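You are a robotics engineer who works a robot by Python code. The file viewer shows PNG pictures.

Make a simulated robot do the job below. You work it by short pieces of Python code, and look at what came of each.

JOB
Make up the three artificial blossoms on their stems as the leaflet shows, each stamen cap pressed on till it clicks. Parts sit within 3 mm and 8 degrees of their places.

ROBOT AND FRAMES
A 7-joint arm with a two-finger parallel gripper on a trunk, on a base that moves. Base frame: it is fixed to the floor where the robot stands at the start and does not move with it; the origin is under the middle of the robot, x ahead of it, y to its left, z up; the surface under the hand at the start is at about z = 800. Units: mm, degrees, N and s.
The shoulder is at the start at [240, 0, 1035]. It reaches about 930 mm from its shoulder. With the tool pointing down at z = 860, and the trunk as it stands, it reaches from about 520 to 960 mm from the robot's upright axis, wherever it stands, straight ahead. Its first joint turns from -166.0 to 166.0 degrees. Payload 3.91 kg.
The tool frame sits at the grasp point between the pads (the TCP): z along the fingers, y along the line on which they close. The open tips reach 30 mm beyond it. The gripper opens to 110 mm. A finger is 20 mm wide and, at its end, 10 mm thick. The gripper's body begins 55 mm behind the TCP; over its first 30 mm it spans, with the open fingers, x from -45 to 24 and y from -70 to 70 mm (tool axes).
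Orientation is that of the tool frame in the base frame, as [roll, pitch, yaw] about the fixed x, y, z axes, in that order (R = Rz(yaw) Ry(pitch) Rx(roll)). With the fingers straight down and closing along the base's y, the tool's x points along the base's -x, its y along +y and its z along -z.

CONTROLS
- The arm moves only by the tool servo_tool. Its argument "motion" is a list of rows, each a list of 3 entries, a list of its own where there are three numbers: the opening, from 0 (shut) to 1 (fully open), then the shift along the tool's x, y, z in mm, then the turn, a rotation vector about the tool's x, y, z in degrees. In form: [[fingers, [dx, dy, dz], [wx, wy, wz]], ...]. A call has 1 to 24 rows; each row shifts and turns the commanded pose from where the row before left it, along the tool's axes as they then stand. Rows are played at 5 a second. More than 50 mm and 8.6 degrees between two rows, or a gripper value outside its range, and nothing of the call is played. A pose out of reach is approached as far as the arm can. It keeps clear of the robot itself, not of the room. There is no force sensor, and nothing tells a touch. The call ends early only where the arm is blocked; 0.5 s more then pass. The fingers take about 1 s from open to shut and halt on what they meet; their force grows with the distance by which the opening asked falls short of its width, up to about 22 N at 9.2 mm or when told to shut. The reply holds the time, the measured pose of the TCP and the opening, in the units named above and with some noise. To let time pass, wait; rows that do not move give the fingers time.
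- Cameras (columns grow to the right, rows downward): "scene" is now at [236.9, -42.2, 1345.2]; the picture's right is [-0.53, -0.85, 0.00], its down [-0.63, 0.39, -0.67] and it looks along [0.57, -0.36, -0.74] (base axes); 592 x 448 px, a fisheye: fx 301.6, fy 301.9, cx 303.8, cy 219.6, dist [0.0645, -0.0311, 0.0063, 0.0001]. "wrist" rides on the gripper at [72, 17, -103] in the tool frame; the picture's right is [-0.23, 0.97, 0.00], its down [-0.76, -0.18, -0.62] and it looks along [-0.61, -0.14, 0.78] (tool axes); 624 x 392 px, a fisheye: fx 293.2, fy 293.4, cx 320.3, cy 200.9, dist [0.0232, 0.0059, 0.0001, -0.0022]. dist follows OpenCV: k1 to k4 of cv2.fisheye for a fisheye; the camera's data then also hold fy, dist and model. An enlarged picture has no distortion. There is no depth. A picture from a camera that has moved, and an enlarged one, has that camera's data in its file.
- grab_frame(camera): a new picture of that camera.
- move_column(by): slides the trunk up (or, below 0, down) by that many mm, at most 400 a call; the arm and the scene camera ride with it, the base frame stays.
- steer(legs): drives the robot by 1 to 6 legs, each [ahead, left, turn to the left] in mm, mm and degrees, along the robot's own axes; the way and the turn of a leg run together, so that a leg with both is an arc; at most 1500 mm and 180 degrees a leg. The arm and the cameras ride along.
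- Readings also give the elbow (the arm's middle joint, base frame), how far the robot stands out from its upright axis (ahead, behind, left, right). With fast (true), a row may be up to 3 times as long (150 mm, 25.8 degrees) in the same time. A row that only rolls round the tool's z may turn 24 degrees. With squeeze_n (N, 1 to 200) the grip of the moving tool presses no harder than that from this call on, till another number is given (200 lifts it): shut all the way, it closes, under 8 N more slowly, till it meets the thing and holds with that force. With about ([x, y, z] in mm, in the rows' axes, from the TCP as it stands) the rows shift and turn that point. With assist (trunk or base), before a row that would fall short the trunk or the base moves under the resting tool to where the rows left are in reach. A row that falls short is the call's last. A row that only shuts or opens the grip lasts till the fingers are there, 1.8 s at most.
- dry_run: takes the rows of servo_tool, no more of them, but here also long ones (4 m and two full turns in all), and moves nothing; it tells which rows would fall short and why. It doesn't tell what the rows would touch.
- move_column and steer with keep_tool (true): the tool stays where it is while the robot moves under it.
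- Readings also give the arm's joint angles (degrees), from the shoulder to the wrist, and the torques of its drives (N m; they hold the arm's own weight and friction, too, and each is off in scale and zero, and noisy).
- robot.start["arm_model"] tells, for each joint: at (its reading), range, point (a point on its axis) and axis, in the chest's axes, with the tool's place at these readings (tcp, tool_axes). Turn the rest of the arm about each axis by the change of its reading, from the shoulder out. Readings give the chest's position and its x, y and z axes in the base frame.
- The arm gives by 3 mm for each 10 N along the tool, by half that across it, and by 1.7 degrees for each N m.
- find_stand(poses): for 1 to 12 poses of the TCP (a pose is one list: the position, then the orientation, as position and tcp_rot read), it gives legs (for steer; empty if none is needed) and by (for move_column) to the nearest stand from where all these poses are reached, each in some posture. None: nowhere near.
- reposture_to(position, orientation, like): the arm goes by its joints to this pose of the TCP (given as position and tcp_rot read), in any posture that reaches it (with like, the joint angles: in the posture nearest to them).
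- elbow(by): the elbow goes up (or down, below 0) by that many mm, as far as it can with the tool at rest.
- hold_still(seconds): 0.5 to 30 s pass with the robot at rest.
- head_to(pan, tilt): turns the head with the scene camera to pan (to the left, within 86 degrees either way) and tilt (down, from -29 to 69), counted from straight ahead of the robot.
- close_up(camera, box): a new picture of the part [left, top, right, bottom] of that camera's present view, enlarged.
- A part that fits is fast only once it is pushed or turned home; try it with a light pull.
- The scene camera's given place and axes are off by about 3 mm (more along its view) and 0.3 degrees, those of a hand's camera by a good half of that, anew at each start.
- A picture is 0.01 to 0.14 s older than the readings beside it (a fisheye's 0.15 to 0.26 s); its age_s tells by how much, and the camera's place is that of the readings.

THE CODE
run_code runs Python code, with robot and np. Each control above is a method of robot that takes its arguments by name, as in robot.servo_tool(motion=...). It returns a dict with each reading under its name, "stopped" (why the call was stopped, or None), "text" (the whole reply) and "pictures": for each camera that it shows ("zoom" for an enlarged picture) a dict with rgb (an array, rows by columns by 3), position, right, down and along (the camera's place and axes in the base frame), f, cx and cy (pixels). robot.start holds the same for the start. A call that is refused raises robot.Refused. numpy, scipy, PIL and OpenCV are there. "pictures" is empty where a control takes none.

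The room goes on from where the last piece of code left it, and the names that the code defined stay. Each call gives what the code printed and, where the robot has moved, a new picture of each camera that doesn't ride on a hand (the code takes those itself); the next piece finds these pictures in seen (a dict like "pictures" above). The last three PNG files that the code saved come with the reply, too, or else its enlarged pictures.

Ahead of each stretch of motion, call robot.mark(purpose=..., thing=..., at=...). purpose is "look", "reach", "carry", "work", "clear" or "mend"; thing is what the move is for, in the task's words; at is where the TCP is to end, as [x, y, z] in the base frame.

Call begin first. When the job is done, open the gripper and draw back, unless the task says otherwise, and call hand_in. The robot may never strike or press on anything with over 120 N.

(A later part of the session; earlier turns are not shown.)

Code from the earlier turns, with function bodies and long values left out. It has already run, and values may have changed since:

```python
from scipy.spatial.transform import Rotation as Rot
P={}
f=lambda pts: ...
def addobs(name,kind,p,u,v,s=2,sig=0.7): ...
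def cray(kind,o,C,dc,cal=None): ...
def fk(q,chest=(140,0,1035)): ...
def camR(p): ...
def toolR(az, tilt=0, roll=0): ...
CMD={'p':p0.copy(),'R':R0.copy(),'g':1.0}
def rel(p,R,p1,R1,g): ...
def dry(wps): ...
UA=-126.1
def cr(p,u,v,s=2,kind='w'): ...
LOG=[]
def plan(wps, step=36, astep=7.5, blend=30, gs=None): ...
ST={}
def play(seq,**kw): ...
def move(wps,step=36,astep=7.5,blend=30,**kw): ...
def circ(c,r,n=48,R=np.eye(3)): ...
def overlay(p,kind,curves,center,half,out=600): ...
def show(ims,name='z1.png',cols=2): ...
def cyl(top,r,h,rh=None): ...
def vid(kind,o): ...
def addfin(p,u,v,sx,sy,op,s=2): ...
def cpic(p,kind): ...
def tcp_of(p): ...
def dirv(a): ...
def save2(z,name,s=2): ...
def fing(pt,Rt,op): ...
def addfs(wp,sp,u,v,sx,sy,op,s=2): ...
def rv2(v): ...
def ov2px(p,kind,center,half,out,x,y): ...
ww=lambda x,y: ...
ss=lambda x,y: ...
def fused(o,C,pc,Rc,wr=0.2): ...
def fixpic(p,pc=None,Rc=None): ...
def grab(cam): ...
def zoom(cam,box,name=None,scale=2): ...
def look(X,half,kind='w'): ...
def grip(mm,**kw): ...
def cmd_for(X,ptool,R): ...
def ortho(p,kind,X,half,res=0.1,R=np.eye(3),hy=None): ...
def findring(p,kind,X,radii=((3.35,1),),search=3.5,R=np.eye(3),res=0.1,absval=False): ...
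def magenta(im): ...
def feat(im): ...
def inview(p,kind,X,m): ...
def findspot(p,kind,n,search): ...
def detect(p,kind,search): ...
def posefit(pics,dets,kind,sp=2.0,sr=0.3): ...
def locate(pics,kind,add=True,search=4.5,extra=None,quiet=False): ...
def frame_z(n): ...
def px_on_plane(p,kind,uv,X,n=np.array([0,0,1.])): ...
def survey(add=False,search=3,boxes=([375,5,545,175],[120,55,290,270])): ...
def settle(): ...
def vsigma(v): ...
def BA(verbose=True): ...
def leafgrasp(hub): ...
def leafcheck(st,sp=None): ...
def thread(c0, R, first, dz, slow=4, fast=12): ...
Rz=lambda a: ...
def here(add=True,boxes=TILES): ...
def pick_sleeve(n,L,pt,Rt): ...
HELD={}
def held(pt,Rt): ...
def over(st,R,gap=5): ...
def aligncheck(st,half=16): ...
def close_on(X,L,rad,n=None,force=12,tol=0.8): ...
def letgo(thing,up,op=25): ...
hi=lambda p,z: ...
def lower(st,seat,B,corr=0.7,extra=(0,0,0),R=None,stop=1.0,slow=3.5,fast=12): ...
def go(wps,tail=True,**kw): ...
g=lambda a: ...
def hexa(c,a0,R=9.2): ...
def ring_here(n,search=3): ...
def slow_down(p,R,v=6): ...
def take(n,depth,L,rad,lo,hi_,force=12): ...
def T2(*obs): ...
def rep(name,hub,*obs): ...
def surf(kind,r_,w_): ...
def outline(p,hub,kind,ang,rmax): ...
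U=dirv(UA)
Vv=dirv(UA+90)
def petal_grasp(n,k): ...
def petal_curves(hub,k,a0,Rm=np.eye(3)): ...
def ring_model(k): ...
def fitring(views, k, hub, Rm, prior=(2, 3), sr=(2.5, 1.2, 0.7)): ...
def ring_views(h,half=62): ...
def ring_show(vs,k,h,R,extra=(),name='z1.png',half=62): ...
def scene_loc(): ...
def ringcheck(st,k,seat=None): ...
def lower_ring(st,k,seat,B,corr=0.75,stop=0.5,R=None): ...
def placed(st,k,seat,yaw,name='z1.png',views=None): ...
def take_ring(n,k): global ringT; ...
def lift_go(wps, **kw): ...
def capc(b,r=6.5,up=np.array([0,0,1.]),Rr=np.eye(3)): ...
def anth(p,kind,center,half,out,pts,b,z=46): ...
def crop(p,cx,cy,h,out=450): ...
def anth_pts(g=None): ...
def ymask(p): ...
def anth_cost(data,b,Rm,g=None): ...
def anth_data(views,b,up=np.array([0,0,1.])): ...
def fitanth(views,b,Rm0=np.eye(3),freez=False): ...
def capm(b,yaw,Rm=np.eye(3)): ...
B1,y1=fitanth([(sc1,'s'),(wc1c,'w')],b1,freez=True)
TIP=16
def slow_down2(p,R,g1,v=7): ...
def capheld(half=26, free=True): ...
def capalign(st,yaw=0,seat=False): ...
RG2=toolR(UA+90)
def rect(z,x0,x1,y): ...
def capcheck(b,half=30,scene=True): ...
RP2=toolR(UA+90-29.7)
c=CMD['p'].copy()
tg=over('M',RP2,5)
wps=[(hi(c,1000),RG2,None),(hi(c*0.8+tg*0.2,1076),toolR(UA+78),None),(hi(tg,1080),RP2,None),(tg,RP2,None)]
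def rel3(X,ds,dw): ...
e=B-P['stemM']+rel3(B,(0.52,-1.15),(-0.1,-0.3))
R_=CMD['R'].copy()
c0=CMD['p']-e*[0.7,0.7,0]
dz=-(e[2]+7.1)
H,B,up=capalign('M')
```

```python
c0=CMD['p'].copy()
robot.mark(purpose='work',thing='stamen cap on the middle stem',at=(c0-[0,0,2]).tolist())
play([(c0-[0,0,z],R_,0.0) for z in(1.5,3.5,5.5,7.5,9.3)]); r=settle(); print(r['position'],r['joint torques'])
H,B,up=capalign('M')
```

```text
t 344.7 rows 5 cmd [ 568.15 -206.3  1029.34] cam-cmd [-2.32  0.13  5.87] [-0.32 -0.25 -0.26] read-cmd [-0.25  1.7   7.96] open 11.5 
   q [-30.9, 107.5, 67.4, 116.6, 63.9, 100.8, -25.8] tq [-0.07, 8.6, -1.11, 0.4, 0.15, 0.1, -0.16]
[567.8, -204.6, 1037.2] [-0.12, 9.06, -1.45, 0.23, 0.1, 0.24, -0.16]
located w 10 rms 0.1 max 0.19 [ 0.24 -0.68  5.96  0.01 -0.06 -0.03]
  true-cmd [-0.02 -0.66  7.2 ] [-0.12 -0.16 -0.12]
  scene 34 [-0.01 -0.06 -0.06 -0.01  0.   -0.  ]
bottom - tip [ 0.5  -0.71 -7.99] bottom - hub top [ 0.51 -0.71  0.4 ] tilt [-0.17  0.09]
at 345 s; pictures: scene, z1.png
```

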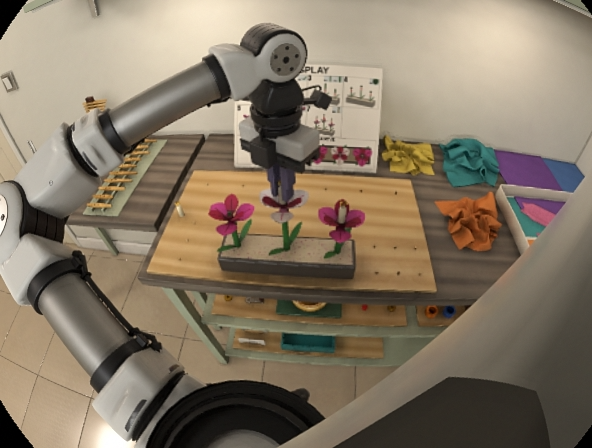

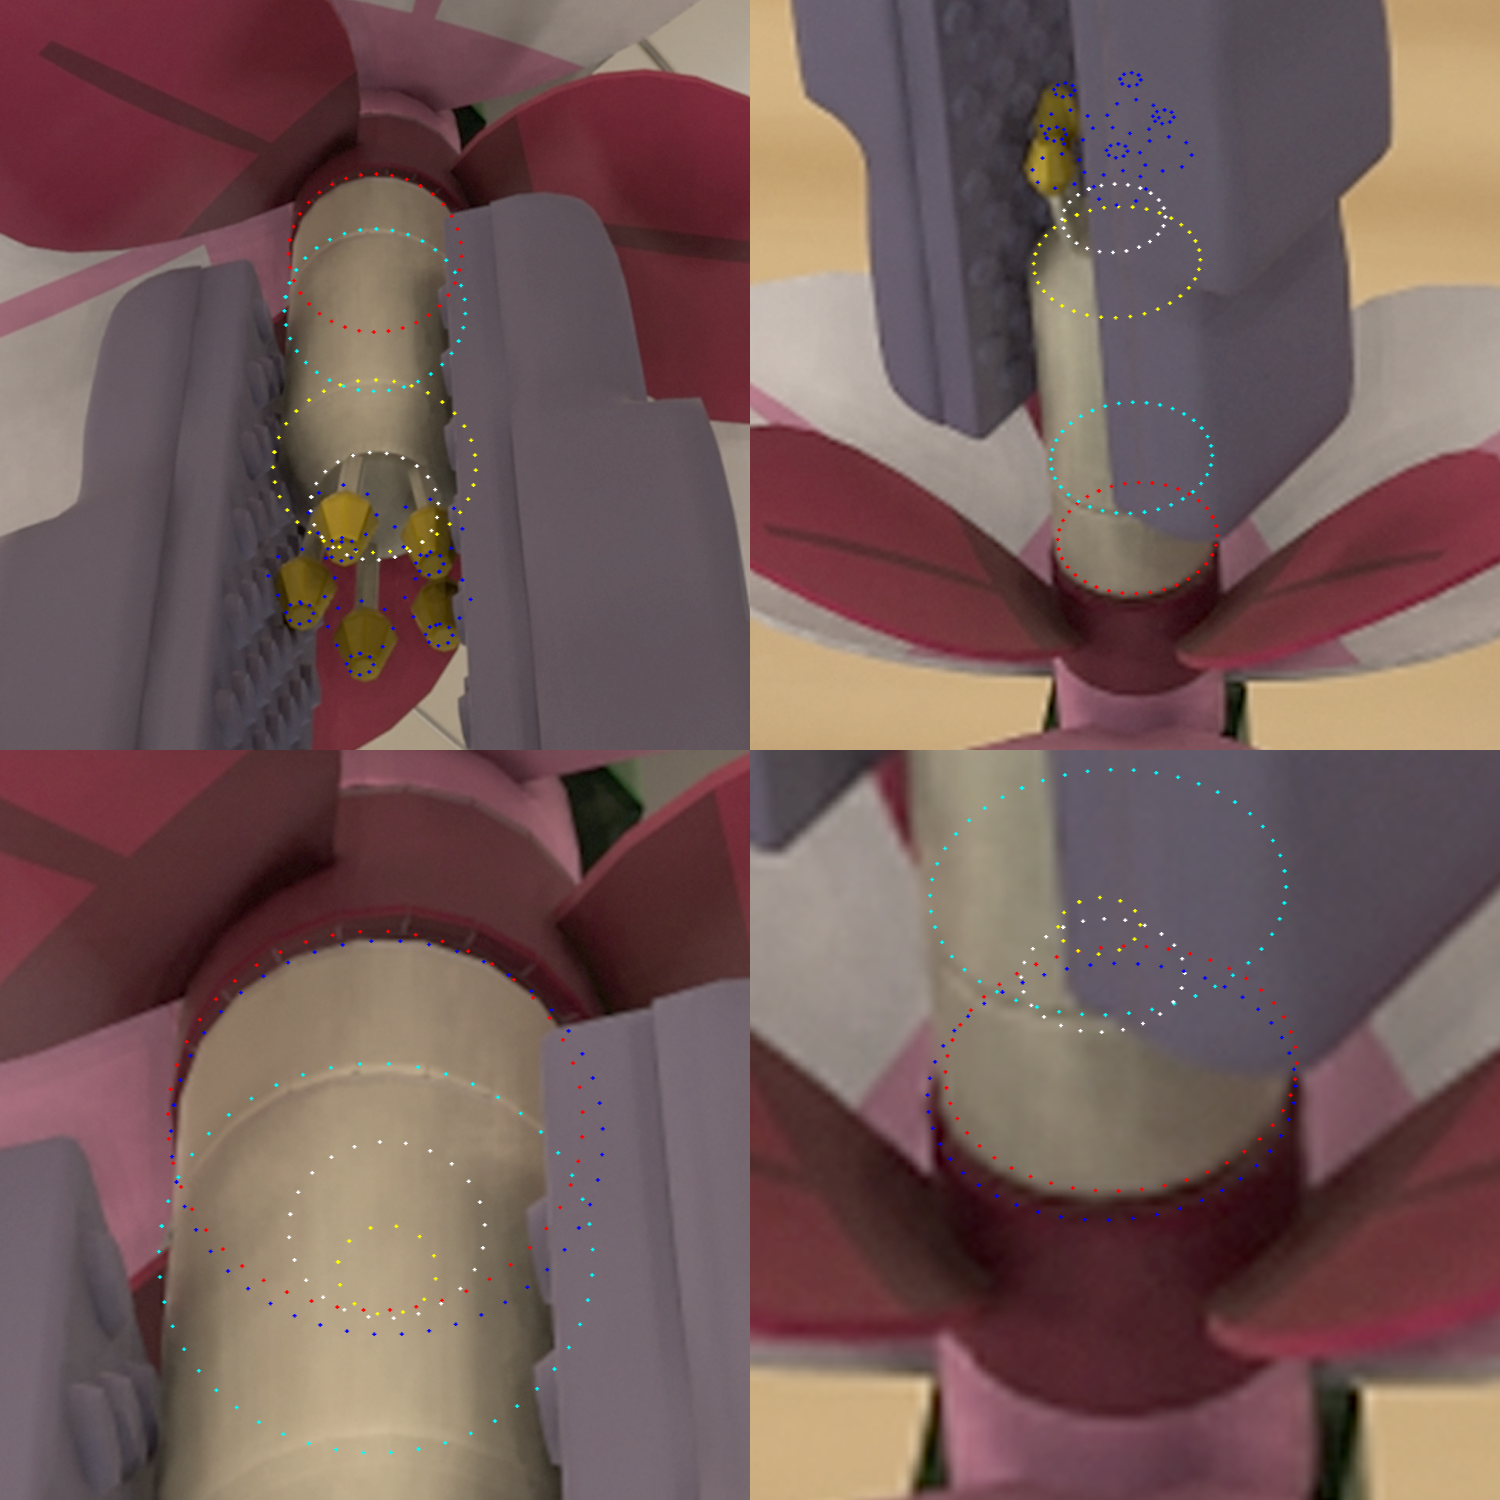

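```python
c2=CMD['p'].copy()
play([(c2+[0,0,z],R_,0.0) for z in(3,6.5,8.7,10,10.8)]); r=settle(); print(r['position'],r['joint torques'])
H,B,up=capalign('M')
```

```text
t 346.4 rows 5 cmd [ 568.15 -206.3  1040.14] cam-cmd [ 0.42  0.59 -3.28] [-0.35  0.08 -0.29] read-cmd [-0.15  1.6  -2.94] open 11.5 
   q [-30.9, 107.6, 67.2, 116.5, 63.6, 100.8, -25.8] tq [-0.32, 14.26, -8.95, -3.95, 0.29, 0.66, -0.12]
[567.7, -204.7, 1038.4] [-0.24, 12.66, -7.4, -2.86, 0.22, 0.39, -0.15]
located w 10 rms 0.09 max 0.2 [-0.07 -0.14 -0.97 -0.03  0.   -0.04]
  true-cmd [ 0.12  0.08 -1.21] [-0.09  0.01 -0.13]
  scene 34 [ 0.06 -0.05 -0.22 -0.01  0.01  0.  ]
bottom - tip [ 0.51  0.05 -5.61] bottom - hub top [0.51 0.05 2.78] tilt [-0.01  0.06]
at 347 s; pictures: scene, z1.png
```

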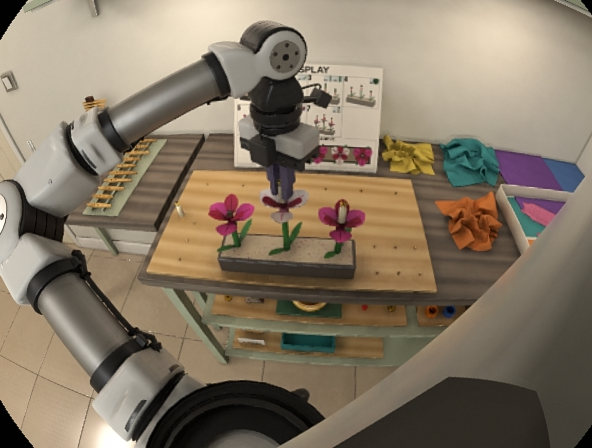

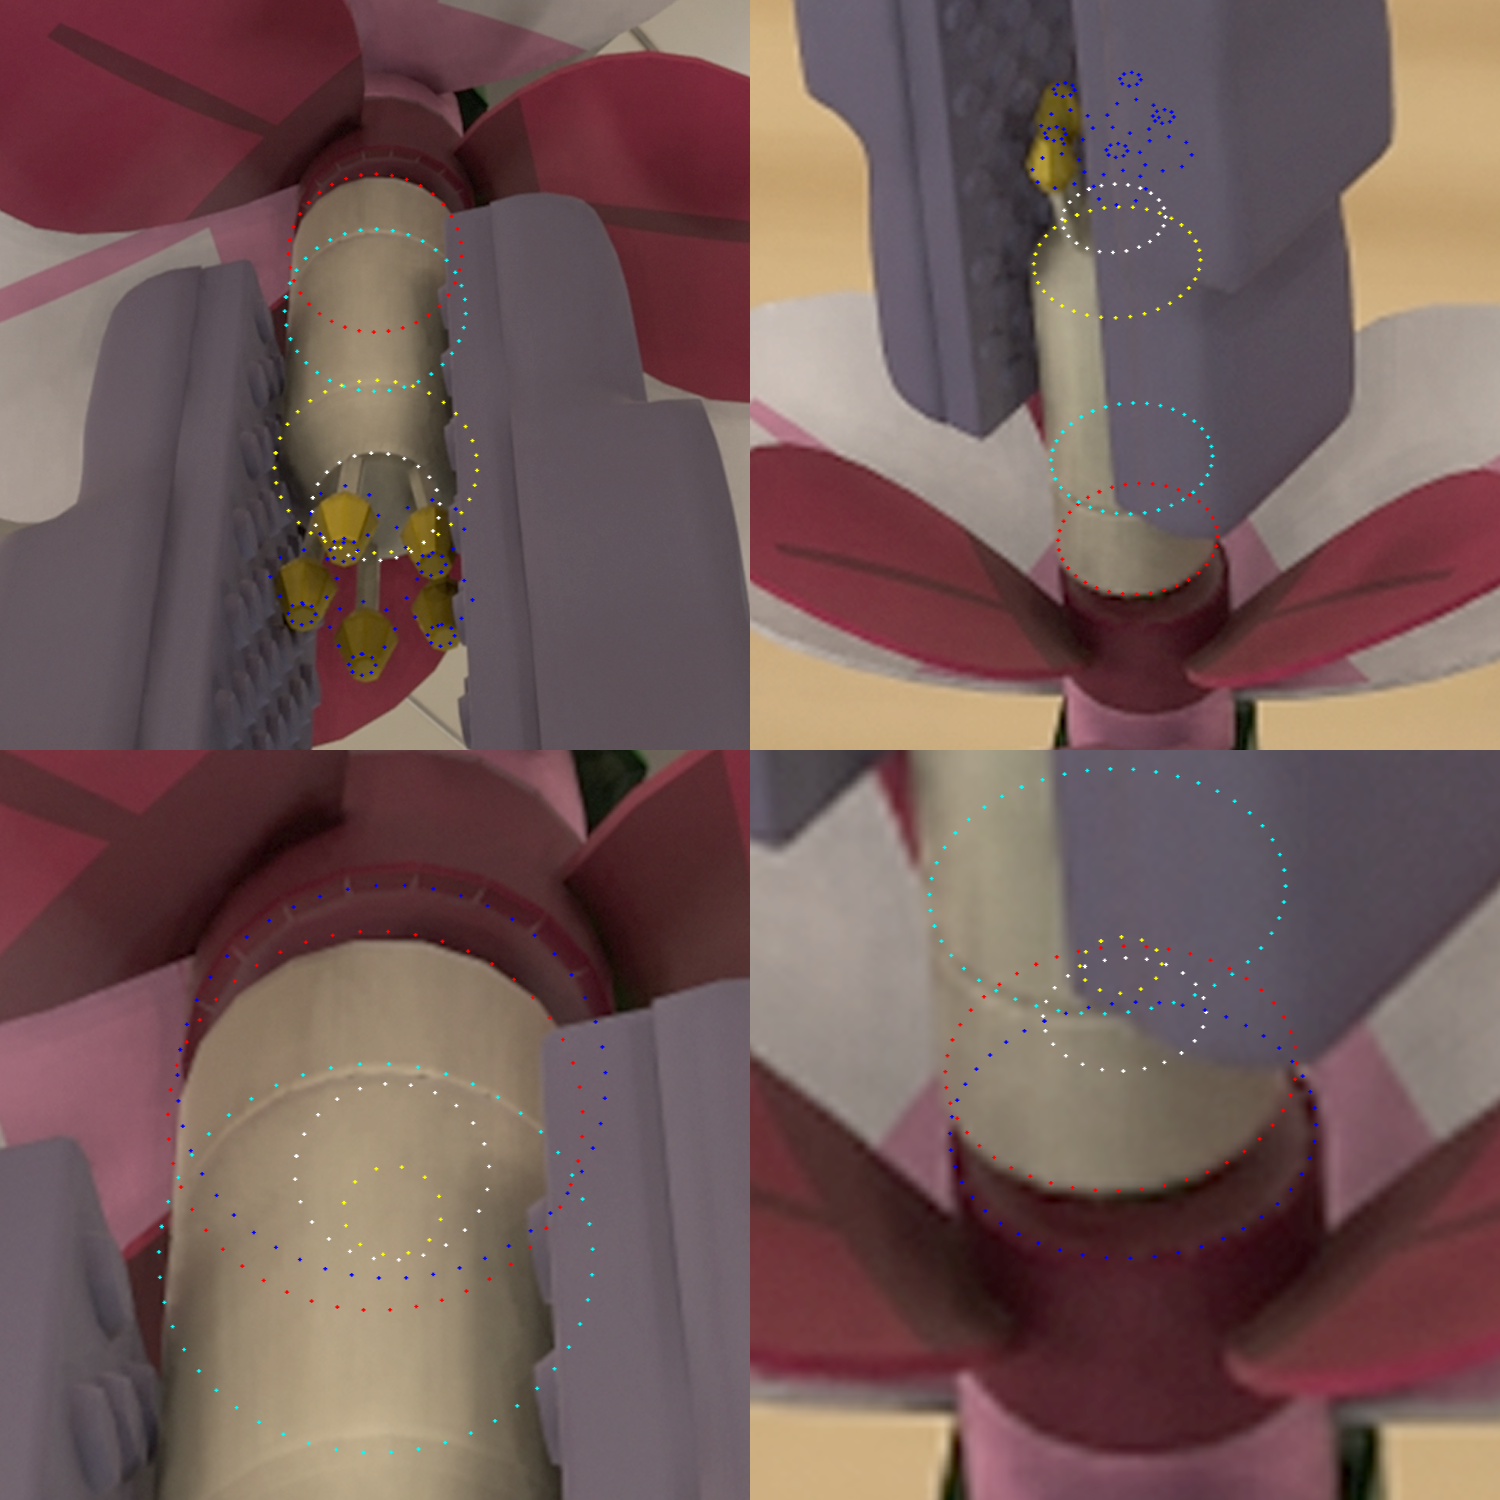

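```python
am=robot.start['arm_model']; print(am if len(str(am))<1800 else str(am)[:1800]); print({k:v for k,v in ST['r'].items() if k not in('pictures','text')})
```

```text
{'at': [-44.93, 108.53, 50.62, 116.4, 53.01, 113.41, 93.93], 'range': [[-164.0, 164.0], [-66.0, 124.0], [-147.0, 147.0], [2.0, 147.0], [-164.0, 164.0], [-115.0, 115.0], [-172.0, 172.0]], 'point': [[100.0, 0.0, 100.0], [100.0, 0.0, 0.0], [172.5, 72.3, 34.3], [355.9, 216.7, 135.6], [390.6, 121.6, 200.9], [406.0, -102.5, 298.2], [406.0, -102.5, 228.2]], 'axis': [[0.0, 0.0, -1.0], [0.7063, -0.7079, 0.0], [0.6712, 0.6697, 0.3178], [0.622, -0.2756, -0.7329], [0.0627, -0.9155, 0.3974], [0.9977, 0.0683, 0.0001], [0.0001, -0.0002, -1.0]], 'slides': [False, False, False, False, False, False, False], 'tcp': [406.0, -102.5, 93.2], 'tool_axes': [[-1.0, 0.0001, -0.0001], [0.0001, 1.0, -0.0002], [0.0001, -0.0002, -1.0]]}
{'stopped': None, 'time': 346.9, 'position': [567.7, -204.7, 1038.4], 'tcp_rot': [179.8, -0.2, -66.0], 'opening': 11.5, 'joint angles': [-30.9, 107.8, 67.1, 116.3, 63.4, 101.1, -25.7], 'joint torques': [-0.24, 12.66, -7.4, -2.86, 0.22, 0.39, -0.15], 'elbow': [546.0, 144.7, 1155.8], 'trunk travel left (down, up)': [-550.0, 132.0], 'robot x, y, heading': [-1.6, 0.6, 0.0], 'stands out': [636.0, 340.0, 340.0, 340.0], 'chest position': [140.2, -1.3, 1034.4], 'chest axes': [[1.0, 0.0, 0.0001], [0.0, 1.0, 0.0001], [-0.0001, -0.0001, 1.0]], 'head pan, tilt': [-32.2, 47.7]}
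at 347 s; pictures: none, as the robot has not moved
```

```python
def jac(q,ptool=45):
    Rr=np.eye(3); t=np.zeros(3); ax=[];pp=[]
    for i in range(7):
        a=Rr@np.array(am['axis'][i]); p=Rr@np.array(am['point'][i])+t; ax.append(a); pp.append(p)
        Q=Rot.from_rotvec(a*np.radians(q[i]-am['at'][i])).as_matrix(); Rr=Q@Rr; t=Q@(t-p)+p
    X=Rr@np.array(am['tcp'])+t-[0,0,ptool]
    return np.array([np.cross(a,(X-p)/1000) for a,p in zip(ax,pp)])
def force(q,tq,tq0):
    J=jac(q); w=1/np.array([0.4,0.4,0.35,0.3,0.08,0.08,0.05])
    return np.linalg.lstsq(J*w[:,None],(np.array(tq)-tq0)*w,rcond=None)[0]
tR=np.mean([[0.28,12.01,-7.76,-2.63,0.05,-0.06,-0.12],[0.88,12.44,-7.95,-3.07,0.04,0,-0.15],[0.33,12.04,-7.73,-3.19,0,0.01,-0.13]],0)
tM=np.mean([[-0.01,12.35,-7.58,-2.94,0.1,-0.08,-0.15],[0.3,12.31,-7.3,-2.68,0.11,-0.09,-0.21]],0)
for L in LOG[-16:]:
    if L[0][2]>980: print(np.round(L[0],1),'force of the arm',force(L[6],L[7],tR if L[0][1]<-250 else tM))
r=ST['r']; print('now',force(r['joint angles'],r['joint torques'],tM))
```

```text
[ 508.6 -289.6 1008.9] force of the arm [ 0.   -0.    0.63]
[ 508.1 -289.8  994.9] force of the arm [ 0.68  0.9  -4.24]
[ 508.1 -289.8  990.4] force of the arm [ -0.41  -1.24 -15.15]
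[ 508.1 -289.8  987.4] force of the arm [ -0.64  -2.13 -22.57]
[ 508.1 -289.8  997.6] force of the arm [-2.77 -1.46  3.27]
[ 508.1 -289.8  999.1] force of the arm [-2.79 -0.85  5.07]
[ 508.1 -289.8  999.1] force of the arm [0.01 0.13 0.07]
[ 568.1 -207.2 1050.3] force of the arm [0.02 0.05 0.47]
[ 568.1 -206.3 1038.6] force of the arm [-0.02 -0.05 -0.47]
[ 568.1 -206.3 1029.3] force of the arm [  0.13   0.62 -19.76]
[ 568.1 -206.3 1040.1] force of the arm [0.81 2.9  6.77]
now [0.46 1.83 0.71]
at 347 s; pictures: none, as the robot has not moved
```

```python
c=CMD['p'].copy()
robot.mark(purpose='mend',thing='stamen cap on the middle stem',at=[c[0],c[1],1037.0])
c1=c+[-0.15,-0.45,0]
seq=[(c+[0,0,2.5],R_,0.0),(c+[0,0,6],R_,0.0),(c1+[0,0,8.5],R_,0.0),(c1+[0,0,9.2],R_,0.0)]
play(seq); r=settle(); print(force(r['joint angles'],r['joint torques'],tM))
H,B,up=capalign('M')
```

```text
t 348.0 rows 4 cmd [ 568.   -206.75 1049.34] cam-cmd [ 0.07 -0.49 -1.99] [-0.09 -0.1  -0.26] read-cmd [ 0.2   0.05 -2.24] open 11.5 
   q [-30.5, 108.6, 66.4, 115.3, 62.6, 101.8, -25.7] tq [0.34, 13.15, -7.53, -2.61, 0.0, -0.01, -0.16]
[-0.4   0.12  0.84]
located w 10 rms 0.08 max 0.14 [-0.08 -0.18 -1.4  -0.04  0.02 -0.03]
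  true-cmd [-0.01 -0.38 -1.78] [-0.07 -0.02 -0.13]
  scene 34 [ 0.12 -0.07 -0.2  -0.01  0.    0.  ]
bottom - tip [ 0.25 -0.84  3.02] bottom - hub top [ 0.26 -0.85 11.41] tilt [-0.03  0.04]
at 349 s; pictures: scene, z1.png
```

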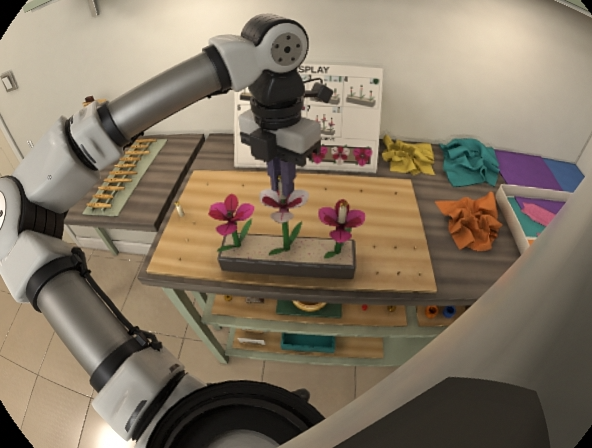

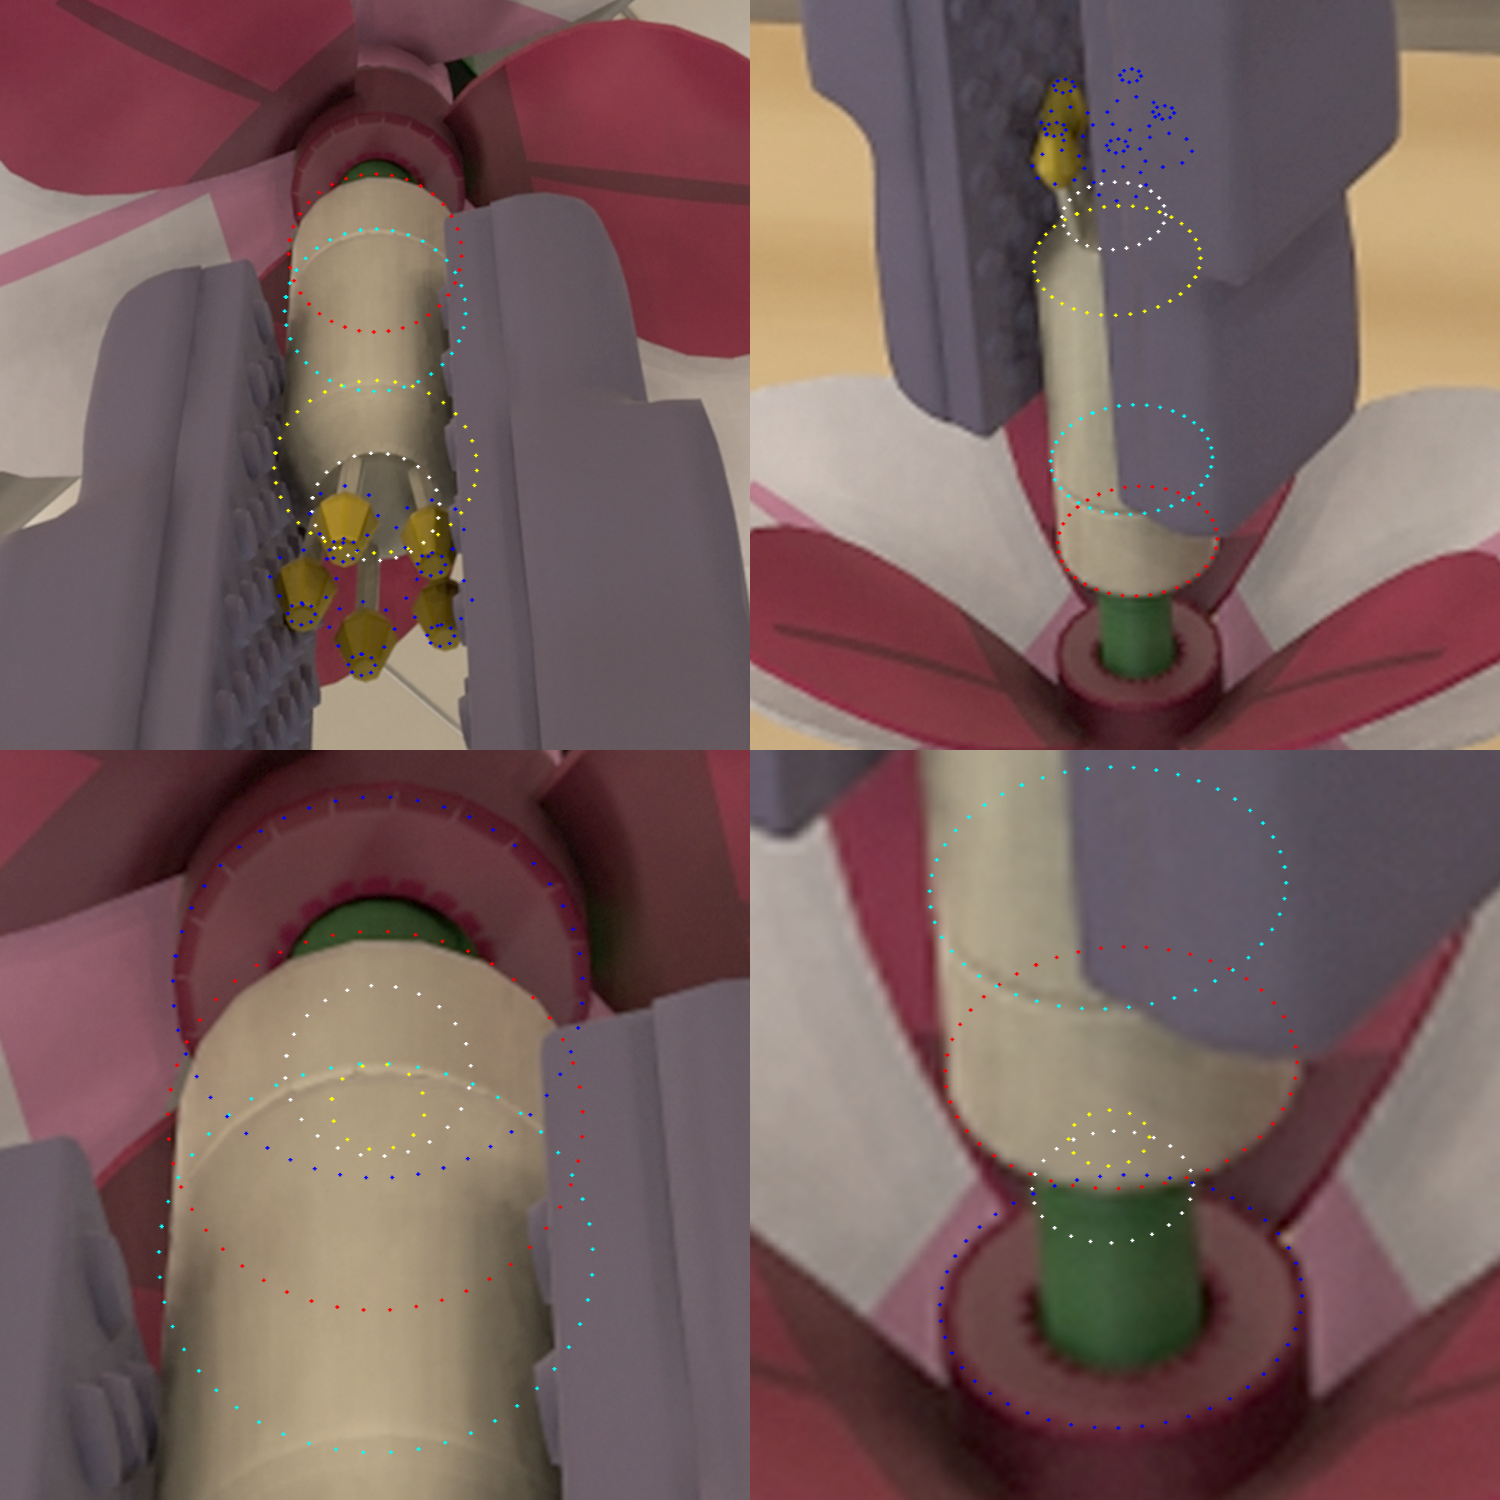

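```python
c0=CMD['p']+[-0.05,0.15,0]
robot.mark(purpose='mend',thing='stamen cap on the middle stem',at=[c0[0],c0[1],1037.0])
zs=[1048.5,1046.5,1044,1041.5,1039,1036.7,1034.5,1032.5,1030.5,1029.0]
play([(hi(c0,z),R_,0.0) for z in zs]); r=settle(); print(r['position'],force(r['joint angles'],r['joint torques'],tM))
H,B,up=capalign('M')
```

```text
t 350.6 rows 10 cmd [ 567.95 -206.6  1029.  ] cam-cmd [0.17 1.07 7.24] [-0.34 -0.5  -0.13] read-cmd [-0.65  1.9   7.8 ] open 11.5 
   q [-31.0, 107.7, 67.4, 116.8, 64.0, 100.5, -26.0] tq [1.21, 8.5, -1.12, 1.36, -0.63, 0.07, -0.19]
[567.3, -204.7, 1036.8] [ -3.24   0.65 -18.45]
located w 10 rms 0.09 max 0.16 [ 0.25 -0.64  6.04  0.01 -0.07  0.  ]
  true-cmd [ 0.45 -0.44  7.56] [-0.12 -0.25 -0.04]
  scene 34 [ 0.01 -0.04 -0.06 -0.01  0.    0.  ]
bottom - tip [ 0.84 -0.79 -7.98] bottom - hub top [ 0.85 -0.8   0.41] tilt [-0.26  0.09]
at 351 s; pictures: scene, z1.png
```

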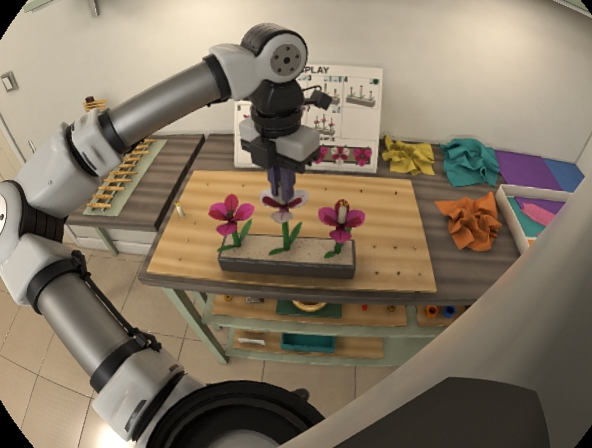

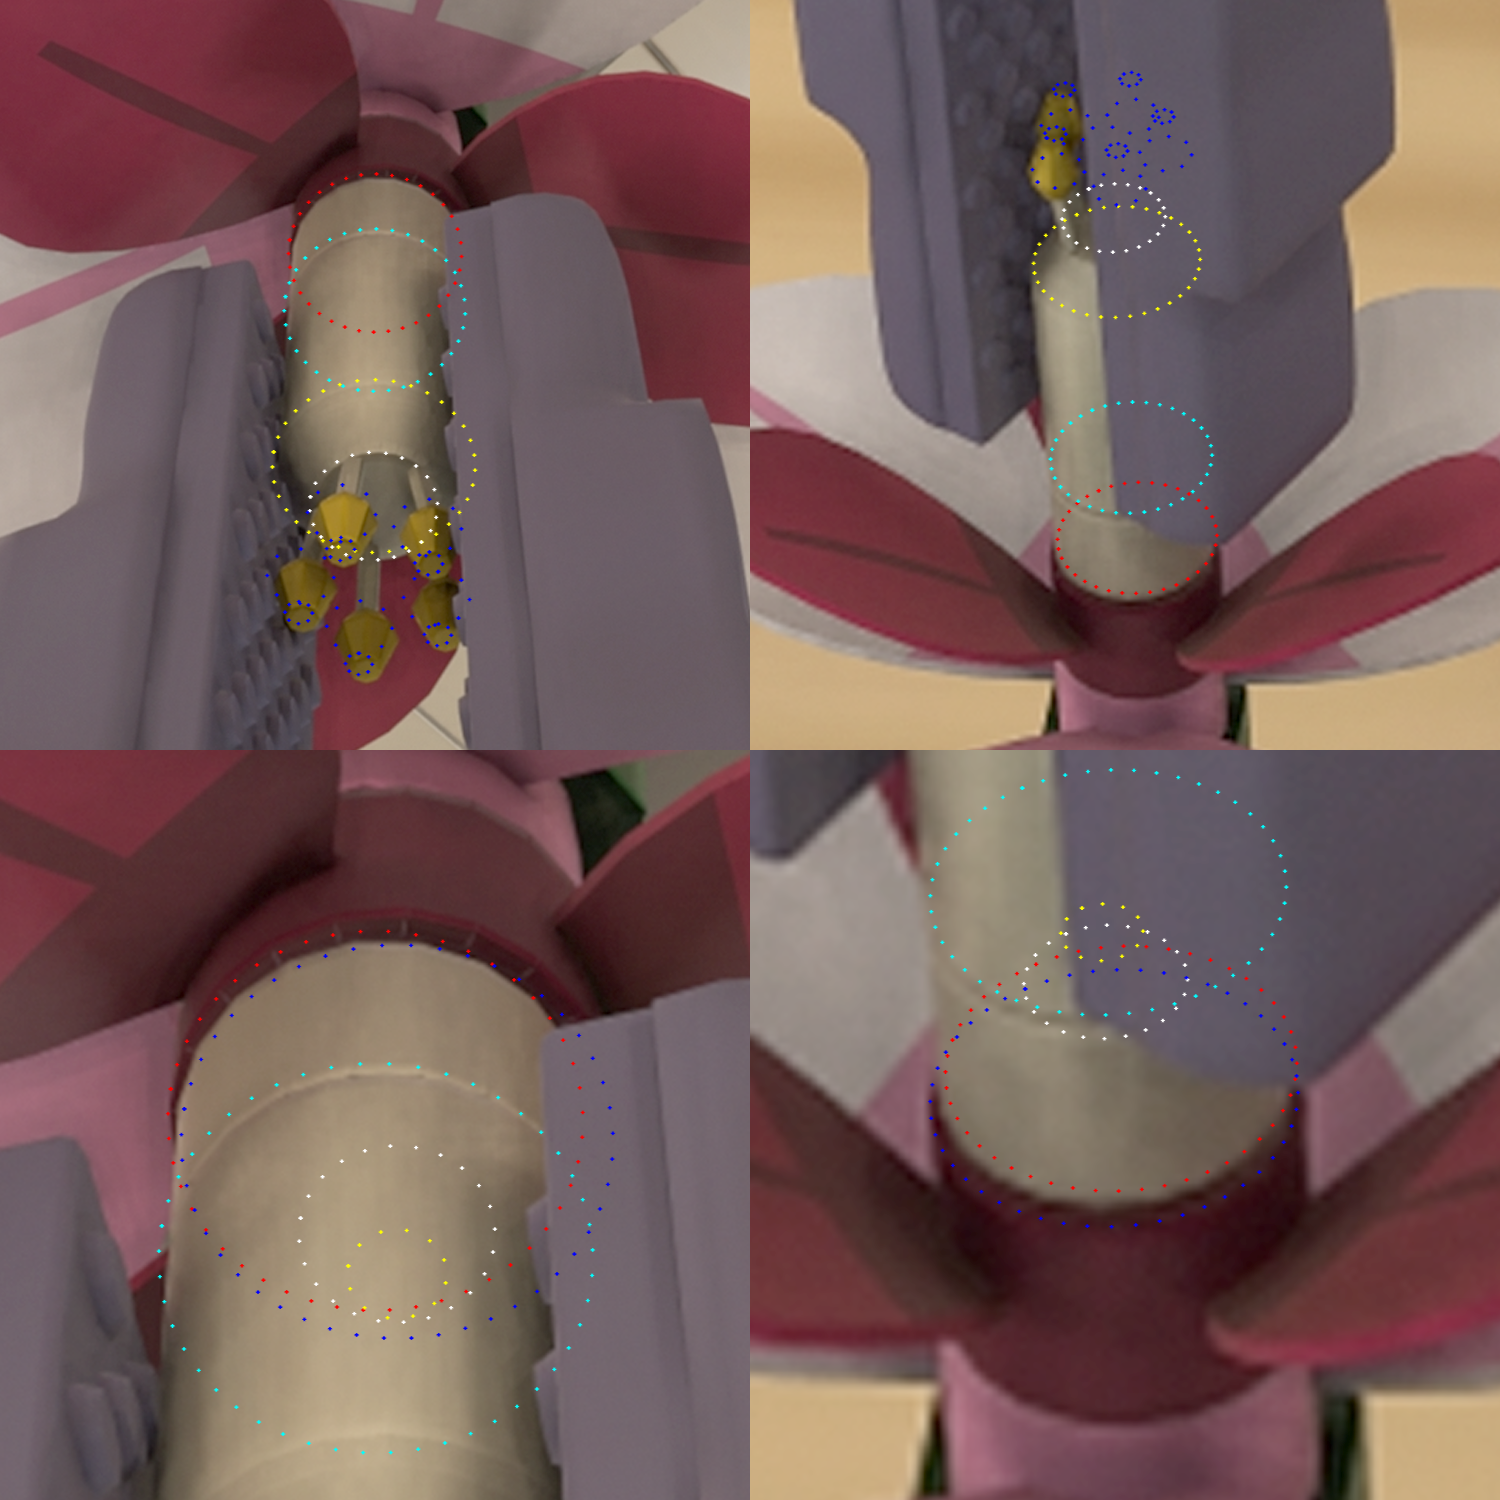

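```python
def light_pull(t0,F0,goal=3.6):
    c=CMD['p'].copy(); R=CMD['R'].copy(); d=(1.5-F0)/2.5
    r=play([(c+[0,0,d*k],R,0.0) for k in(0.3,0.65,0.9,1.0)]); F=force(r['joint angles'],r['joint torques'],t0); print('  force',F,r['position'])
    for _ in range(2):
        if F[2]>goal-0.9: break
        r=play([(CMD['p']+[0,0,min(1.0,(goal-F[2])/2.5)],R,0.0)]); F=force(r['joint angles'],r['joint torques'],t0); print('  force',F,r['position'])
    r=settle(); print('  held',force(r['joint angles'],r['joint torques'],t0),r['position'])
robot.mark(purpose='work',thing='stamen cap on the middle stem',at=[c0[0],c0[1],1037.0])
light_pull(tM,-18.5)
H,B,up=capalign('M')
```

```text
t 352.1 rows 4 cmd [ 567.95 -206.6  1037.  ] cam-cmd [ 0.96  0.76 -0.3 ] [-0.25 -0.28 -0.27] read-cmd [-0.45  1.8  -0.2 ] open 11.5 
   q [-30.9, 107.8, 67.3, 116.7, 63.7, 100.7, -25.9] tq [0.53, 12.92, -7.59, -2.46, -0.52, 0.38, -0.12]
  force [-2.47  1.87  1.69] [567.5, -204.8, 1036.8]
t 352.5 rows 1 cmd [ 567.95 -206.6  1037.76] cam-cmd [ 0.81  0.84 -1.01] [-0.21 -0.24 -0.29] read-cmd [-0.55  1.9  -0.96] open 11.5 
   q [-30.9, 107.9, 67.3, 116.7, 63.6, 100.7, -25.9] tq [0.34, 13.64, -8.86, -2.74, -0.51, 0.41, -0.14]
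  force [-2.5   2.04  5.27] [567.4, -204.7, 1036.8]
  held [-2.29  1.75  3.  ] [567.3, -204.7, 1036.9]
located w 10 rms 0.09 max 0.18 [-0.08 -0.11 -1.   -0.01 -0.    0.02]
  true-cmd [ 0.12 -0.01 -1.15] [-0.09 -0.09 -0.07]
  scene 34 [ 0.08 -0.09 -0.12 -0.01  0.01 -0.  ]
bottom - tip [ 0.38 -0.34 -7.93] bottom - hub top [ 0.39 -0.34  0.46] tilt [-0.1   0.06]
at 353 s; pictures: scene, z1.png
```

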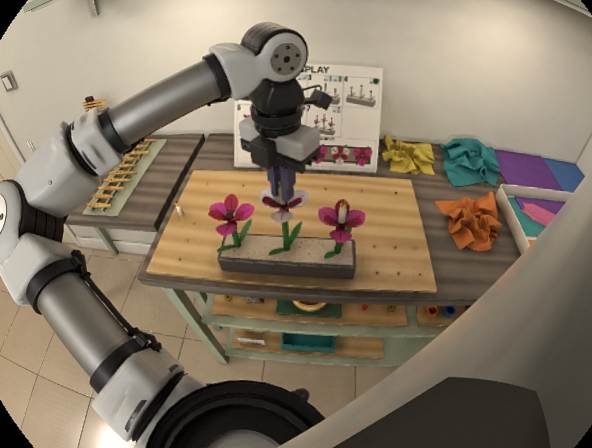

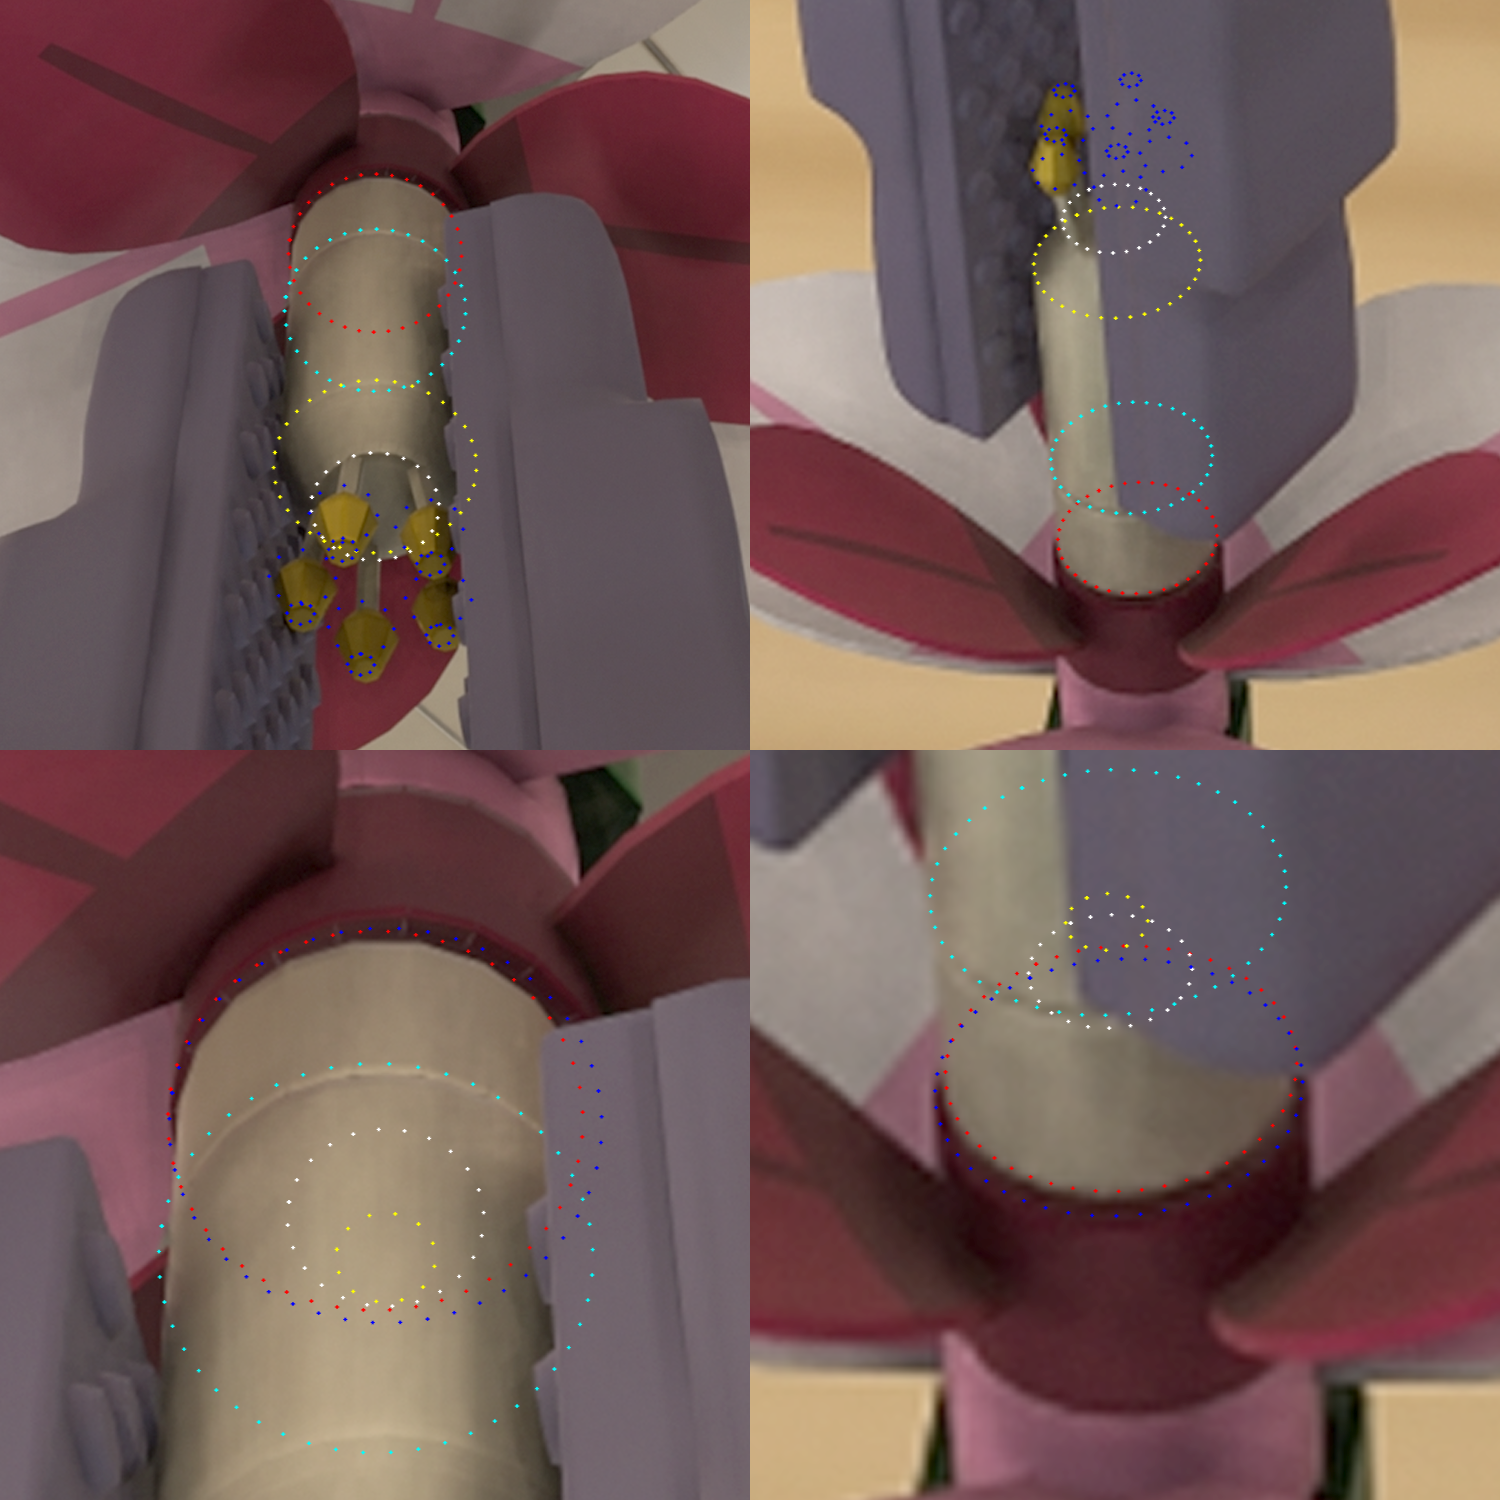

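```python
letgo('stamen cap on the middle stem',50,28); settle()
pt,Rt=here(add=False); scene_loc()
Bc=P['stemMb']+[0,0,131.5]; w=look(Bc+[0,0,20],30); s2=look(Bc+[0,0,20],34,'s')
Bn,y=fitanth([(w,'w')],Bc); print('cap bottom - hub top',Bn-P['stemMb']-[0,0,131])
show([overlay(w,'w',capm(Bn,y),Bc+[0,0,20],28,800),overlay(s2,'s',capm(Bn,y),Bc+[0,0,20],32,800)],'z2.png')
RG1=toolR(UA+62); B1[2]=809.4
g1=cmd_for(B1+[0,0,TIP+0.5],[0,0,30],RG1); hov=g1+[0,0,42]; c=CMD['p'].copy()
wps=[(hi(c,1096),R_,28),(hi(c*0.35+hov*0.65,1060),RG1,34),(hi(hov,955),RG1,34),(hov+[0,0,5],RG1,34)]
print(dry([w_[:2] for w_ in wps]+[(g1,RG1)]))
seq=plan(wps,blend=20); seq+=[(hov+[0,0,z],RG1,34/110) for z in(2,0.6,0)]
for p_,R1,g_ in seq: print(np.round(p_),'uv',np.round([(p_-P['stemM'])@U,(p_-P['stemM'])@Vv]))
```

```text
t 353.8 rows 1 cmd [ 567.95 -206.6  1037.76] cam-cmd [-0.65 -0.26 -0.85] [-0.25 -0.22 -0.19] read-cmd [-0.95  0.8   0.74] open 27.6 
   q [-30.9, 107.9, 67.2, 116.6, 63.5, 100.8, -25.9] tq [0.79, 13.01, -7.64, -2.93, 0.04, -0.01, -0.19]
located w 10 rms 0.08 max 0.13 [ 0.03 -0.01  0.23  0.03 -0.02 -0.04]
  true-cmd [ 0.07 -0.06  0.14] [-0.06 -0.1  -0.1 ]
  scene 34 [ 0.07 -0.09 -0.17 -0.01  0.    0.  ]
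anthers: shift [0.21 0.11] dz 0.00 yaw 1.4 cost 0.012
cap bottom - hub top [0.21 0.11 0.5 ]
every row is in reach
[ 568. -207. 1051.] uv [-0.  0.]
[ 568. -207. 1079.] uv [-0.  0.]
[ 590. -194. 1092.] uv [-23.  10.]
[ 618. -176. 1086.] uv [-54.  23.]
[ 647. -159. 1080.] uv [-85.  36.]
[ 676. -142. 1074.] uv [-116.   49.]
[ 704. -124. 1068.] uv [-147.   62.]
[ 733. -107. 1061.] uv [-178.   75.]
[ 757.  -92. 1043.] uv [-204.   85.]
[ 778.  -80. 1019.] uv [-226.   95.]
[799. -67. 996.] uv [-249.  104.]
[820. -54. 972.] uv [-272.  114.]
[835. -45. 944.] uv [-288.  121.]
[835. -45. 917.] uv [-288.  121.]
[835. -45. 903.] uv [-288.  121.]
[835. -45. 900.] uv [-288.  121.]
[835. -45. 899.] uv [-288.  121.]
[835. -45. 898.] uv [-288.  121.]
at 354 s; pictures: scene, z2.png
```

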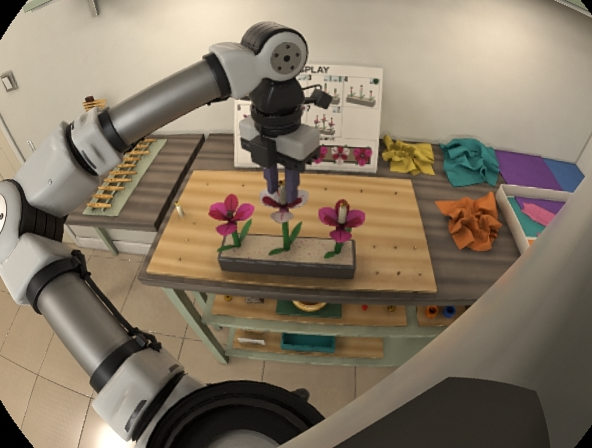

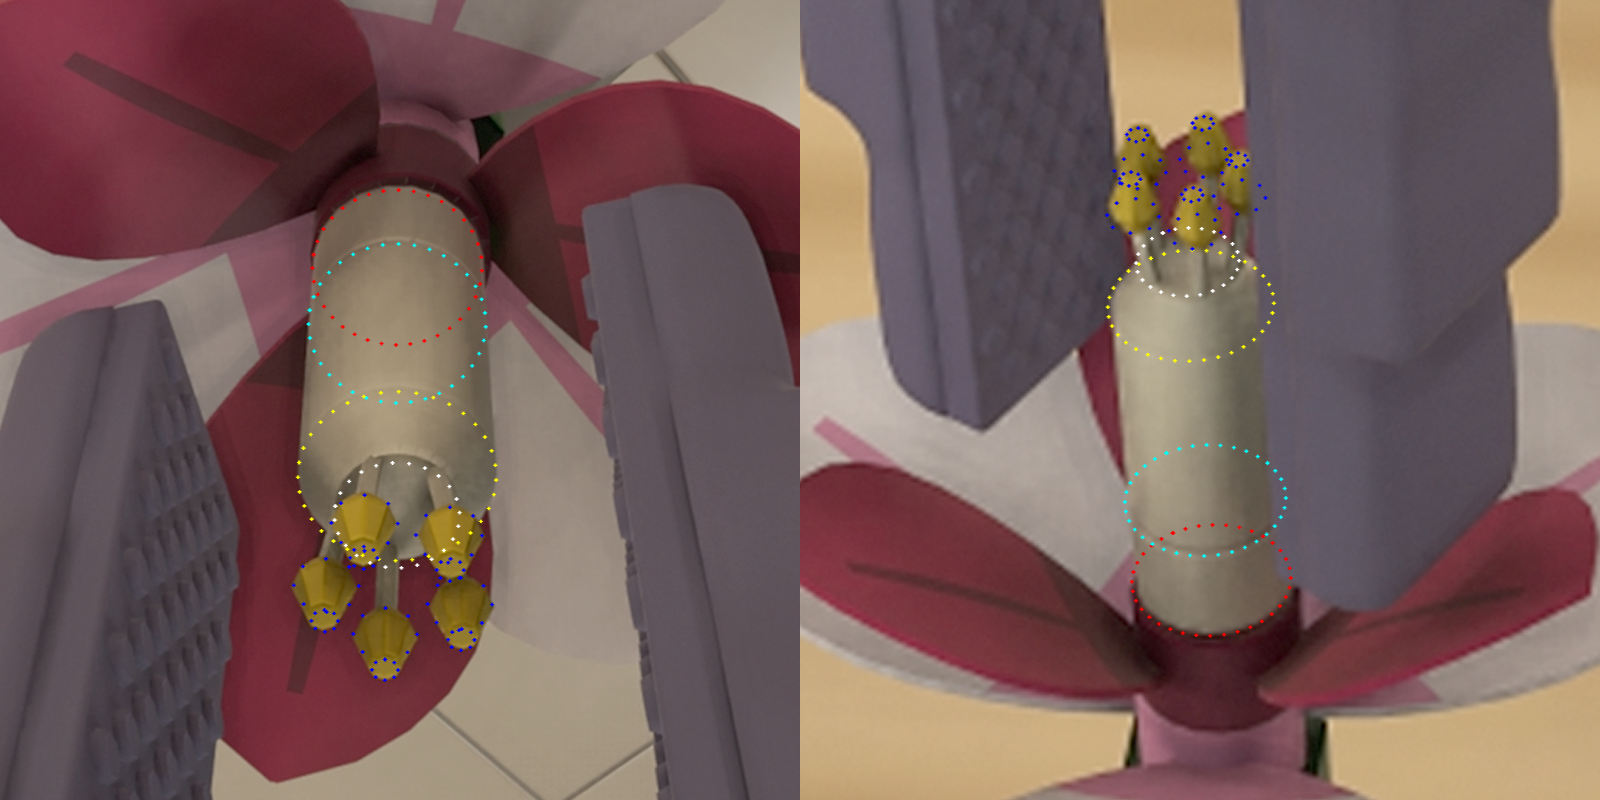

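```python
robot.mark(purpose='reach',thing='stamen cap for the left blossom',at=g1.tolist())
play(seq); settle(); ST['V']=np.zeros(6)
B1n,y1=capcheck(B1,scene=True)
```

```text
t 358.0 rows 18 cmd [835.43 -44.99 898.21] cam-cmd [ 1.11  0.42 -1.72] [-0.08  0.03 -0.31] read-cmd [ 0.57  0.19 -1.11] open 33.6 
   q [-35.4, 96.6, 88.3, 79.0, 83.7, 93.0, 20.5] tq [0.62, 19.36, -8.59, -0.94, 0.11, -0.1, -0.11]
located w 3 rms 0.11 max 0.15 [-1.13 -0.34 -1.02  0.01  0.   -0.02]
  true-cmd [-0.78 -0.26 -1.25] [-0.03  0.01 -0.13]
  scene 34 [ 0.08 -0.08 -0.16 -0.01  0.01  0.  ]
anthers: shift [-0.22  0.21] dz 0.58 yaw -1.8 cost 0.316
cap bottom in tool [-0.21 -0.75 86.66]
at 359 s; pictures: scene, z1.png
```

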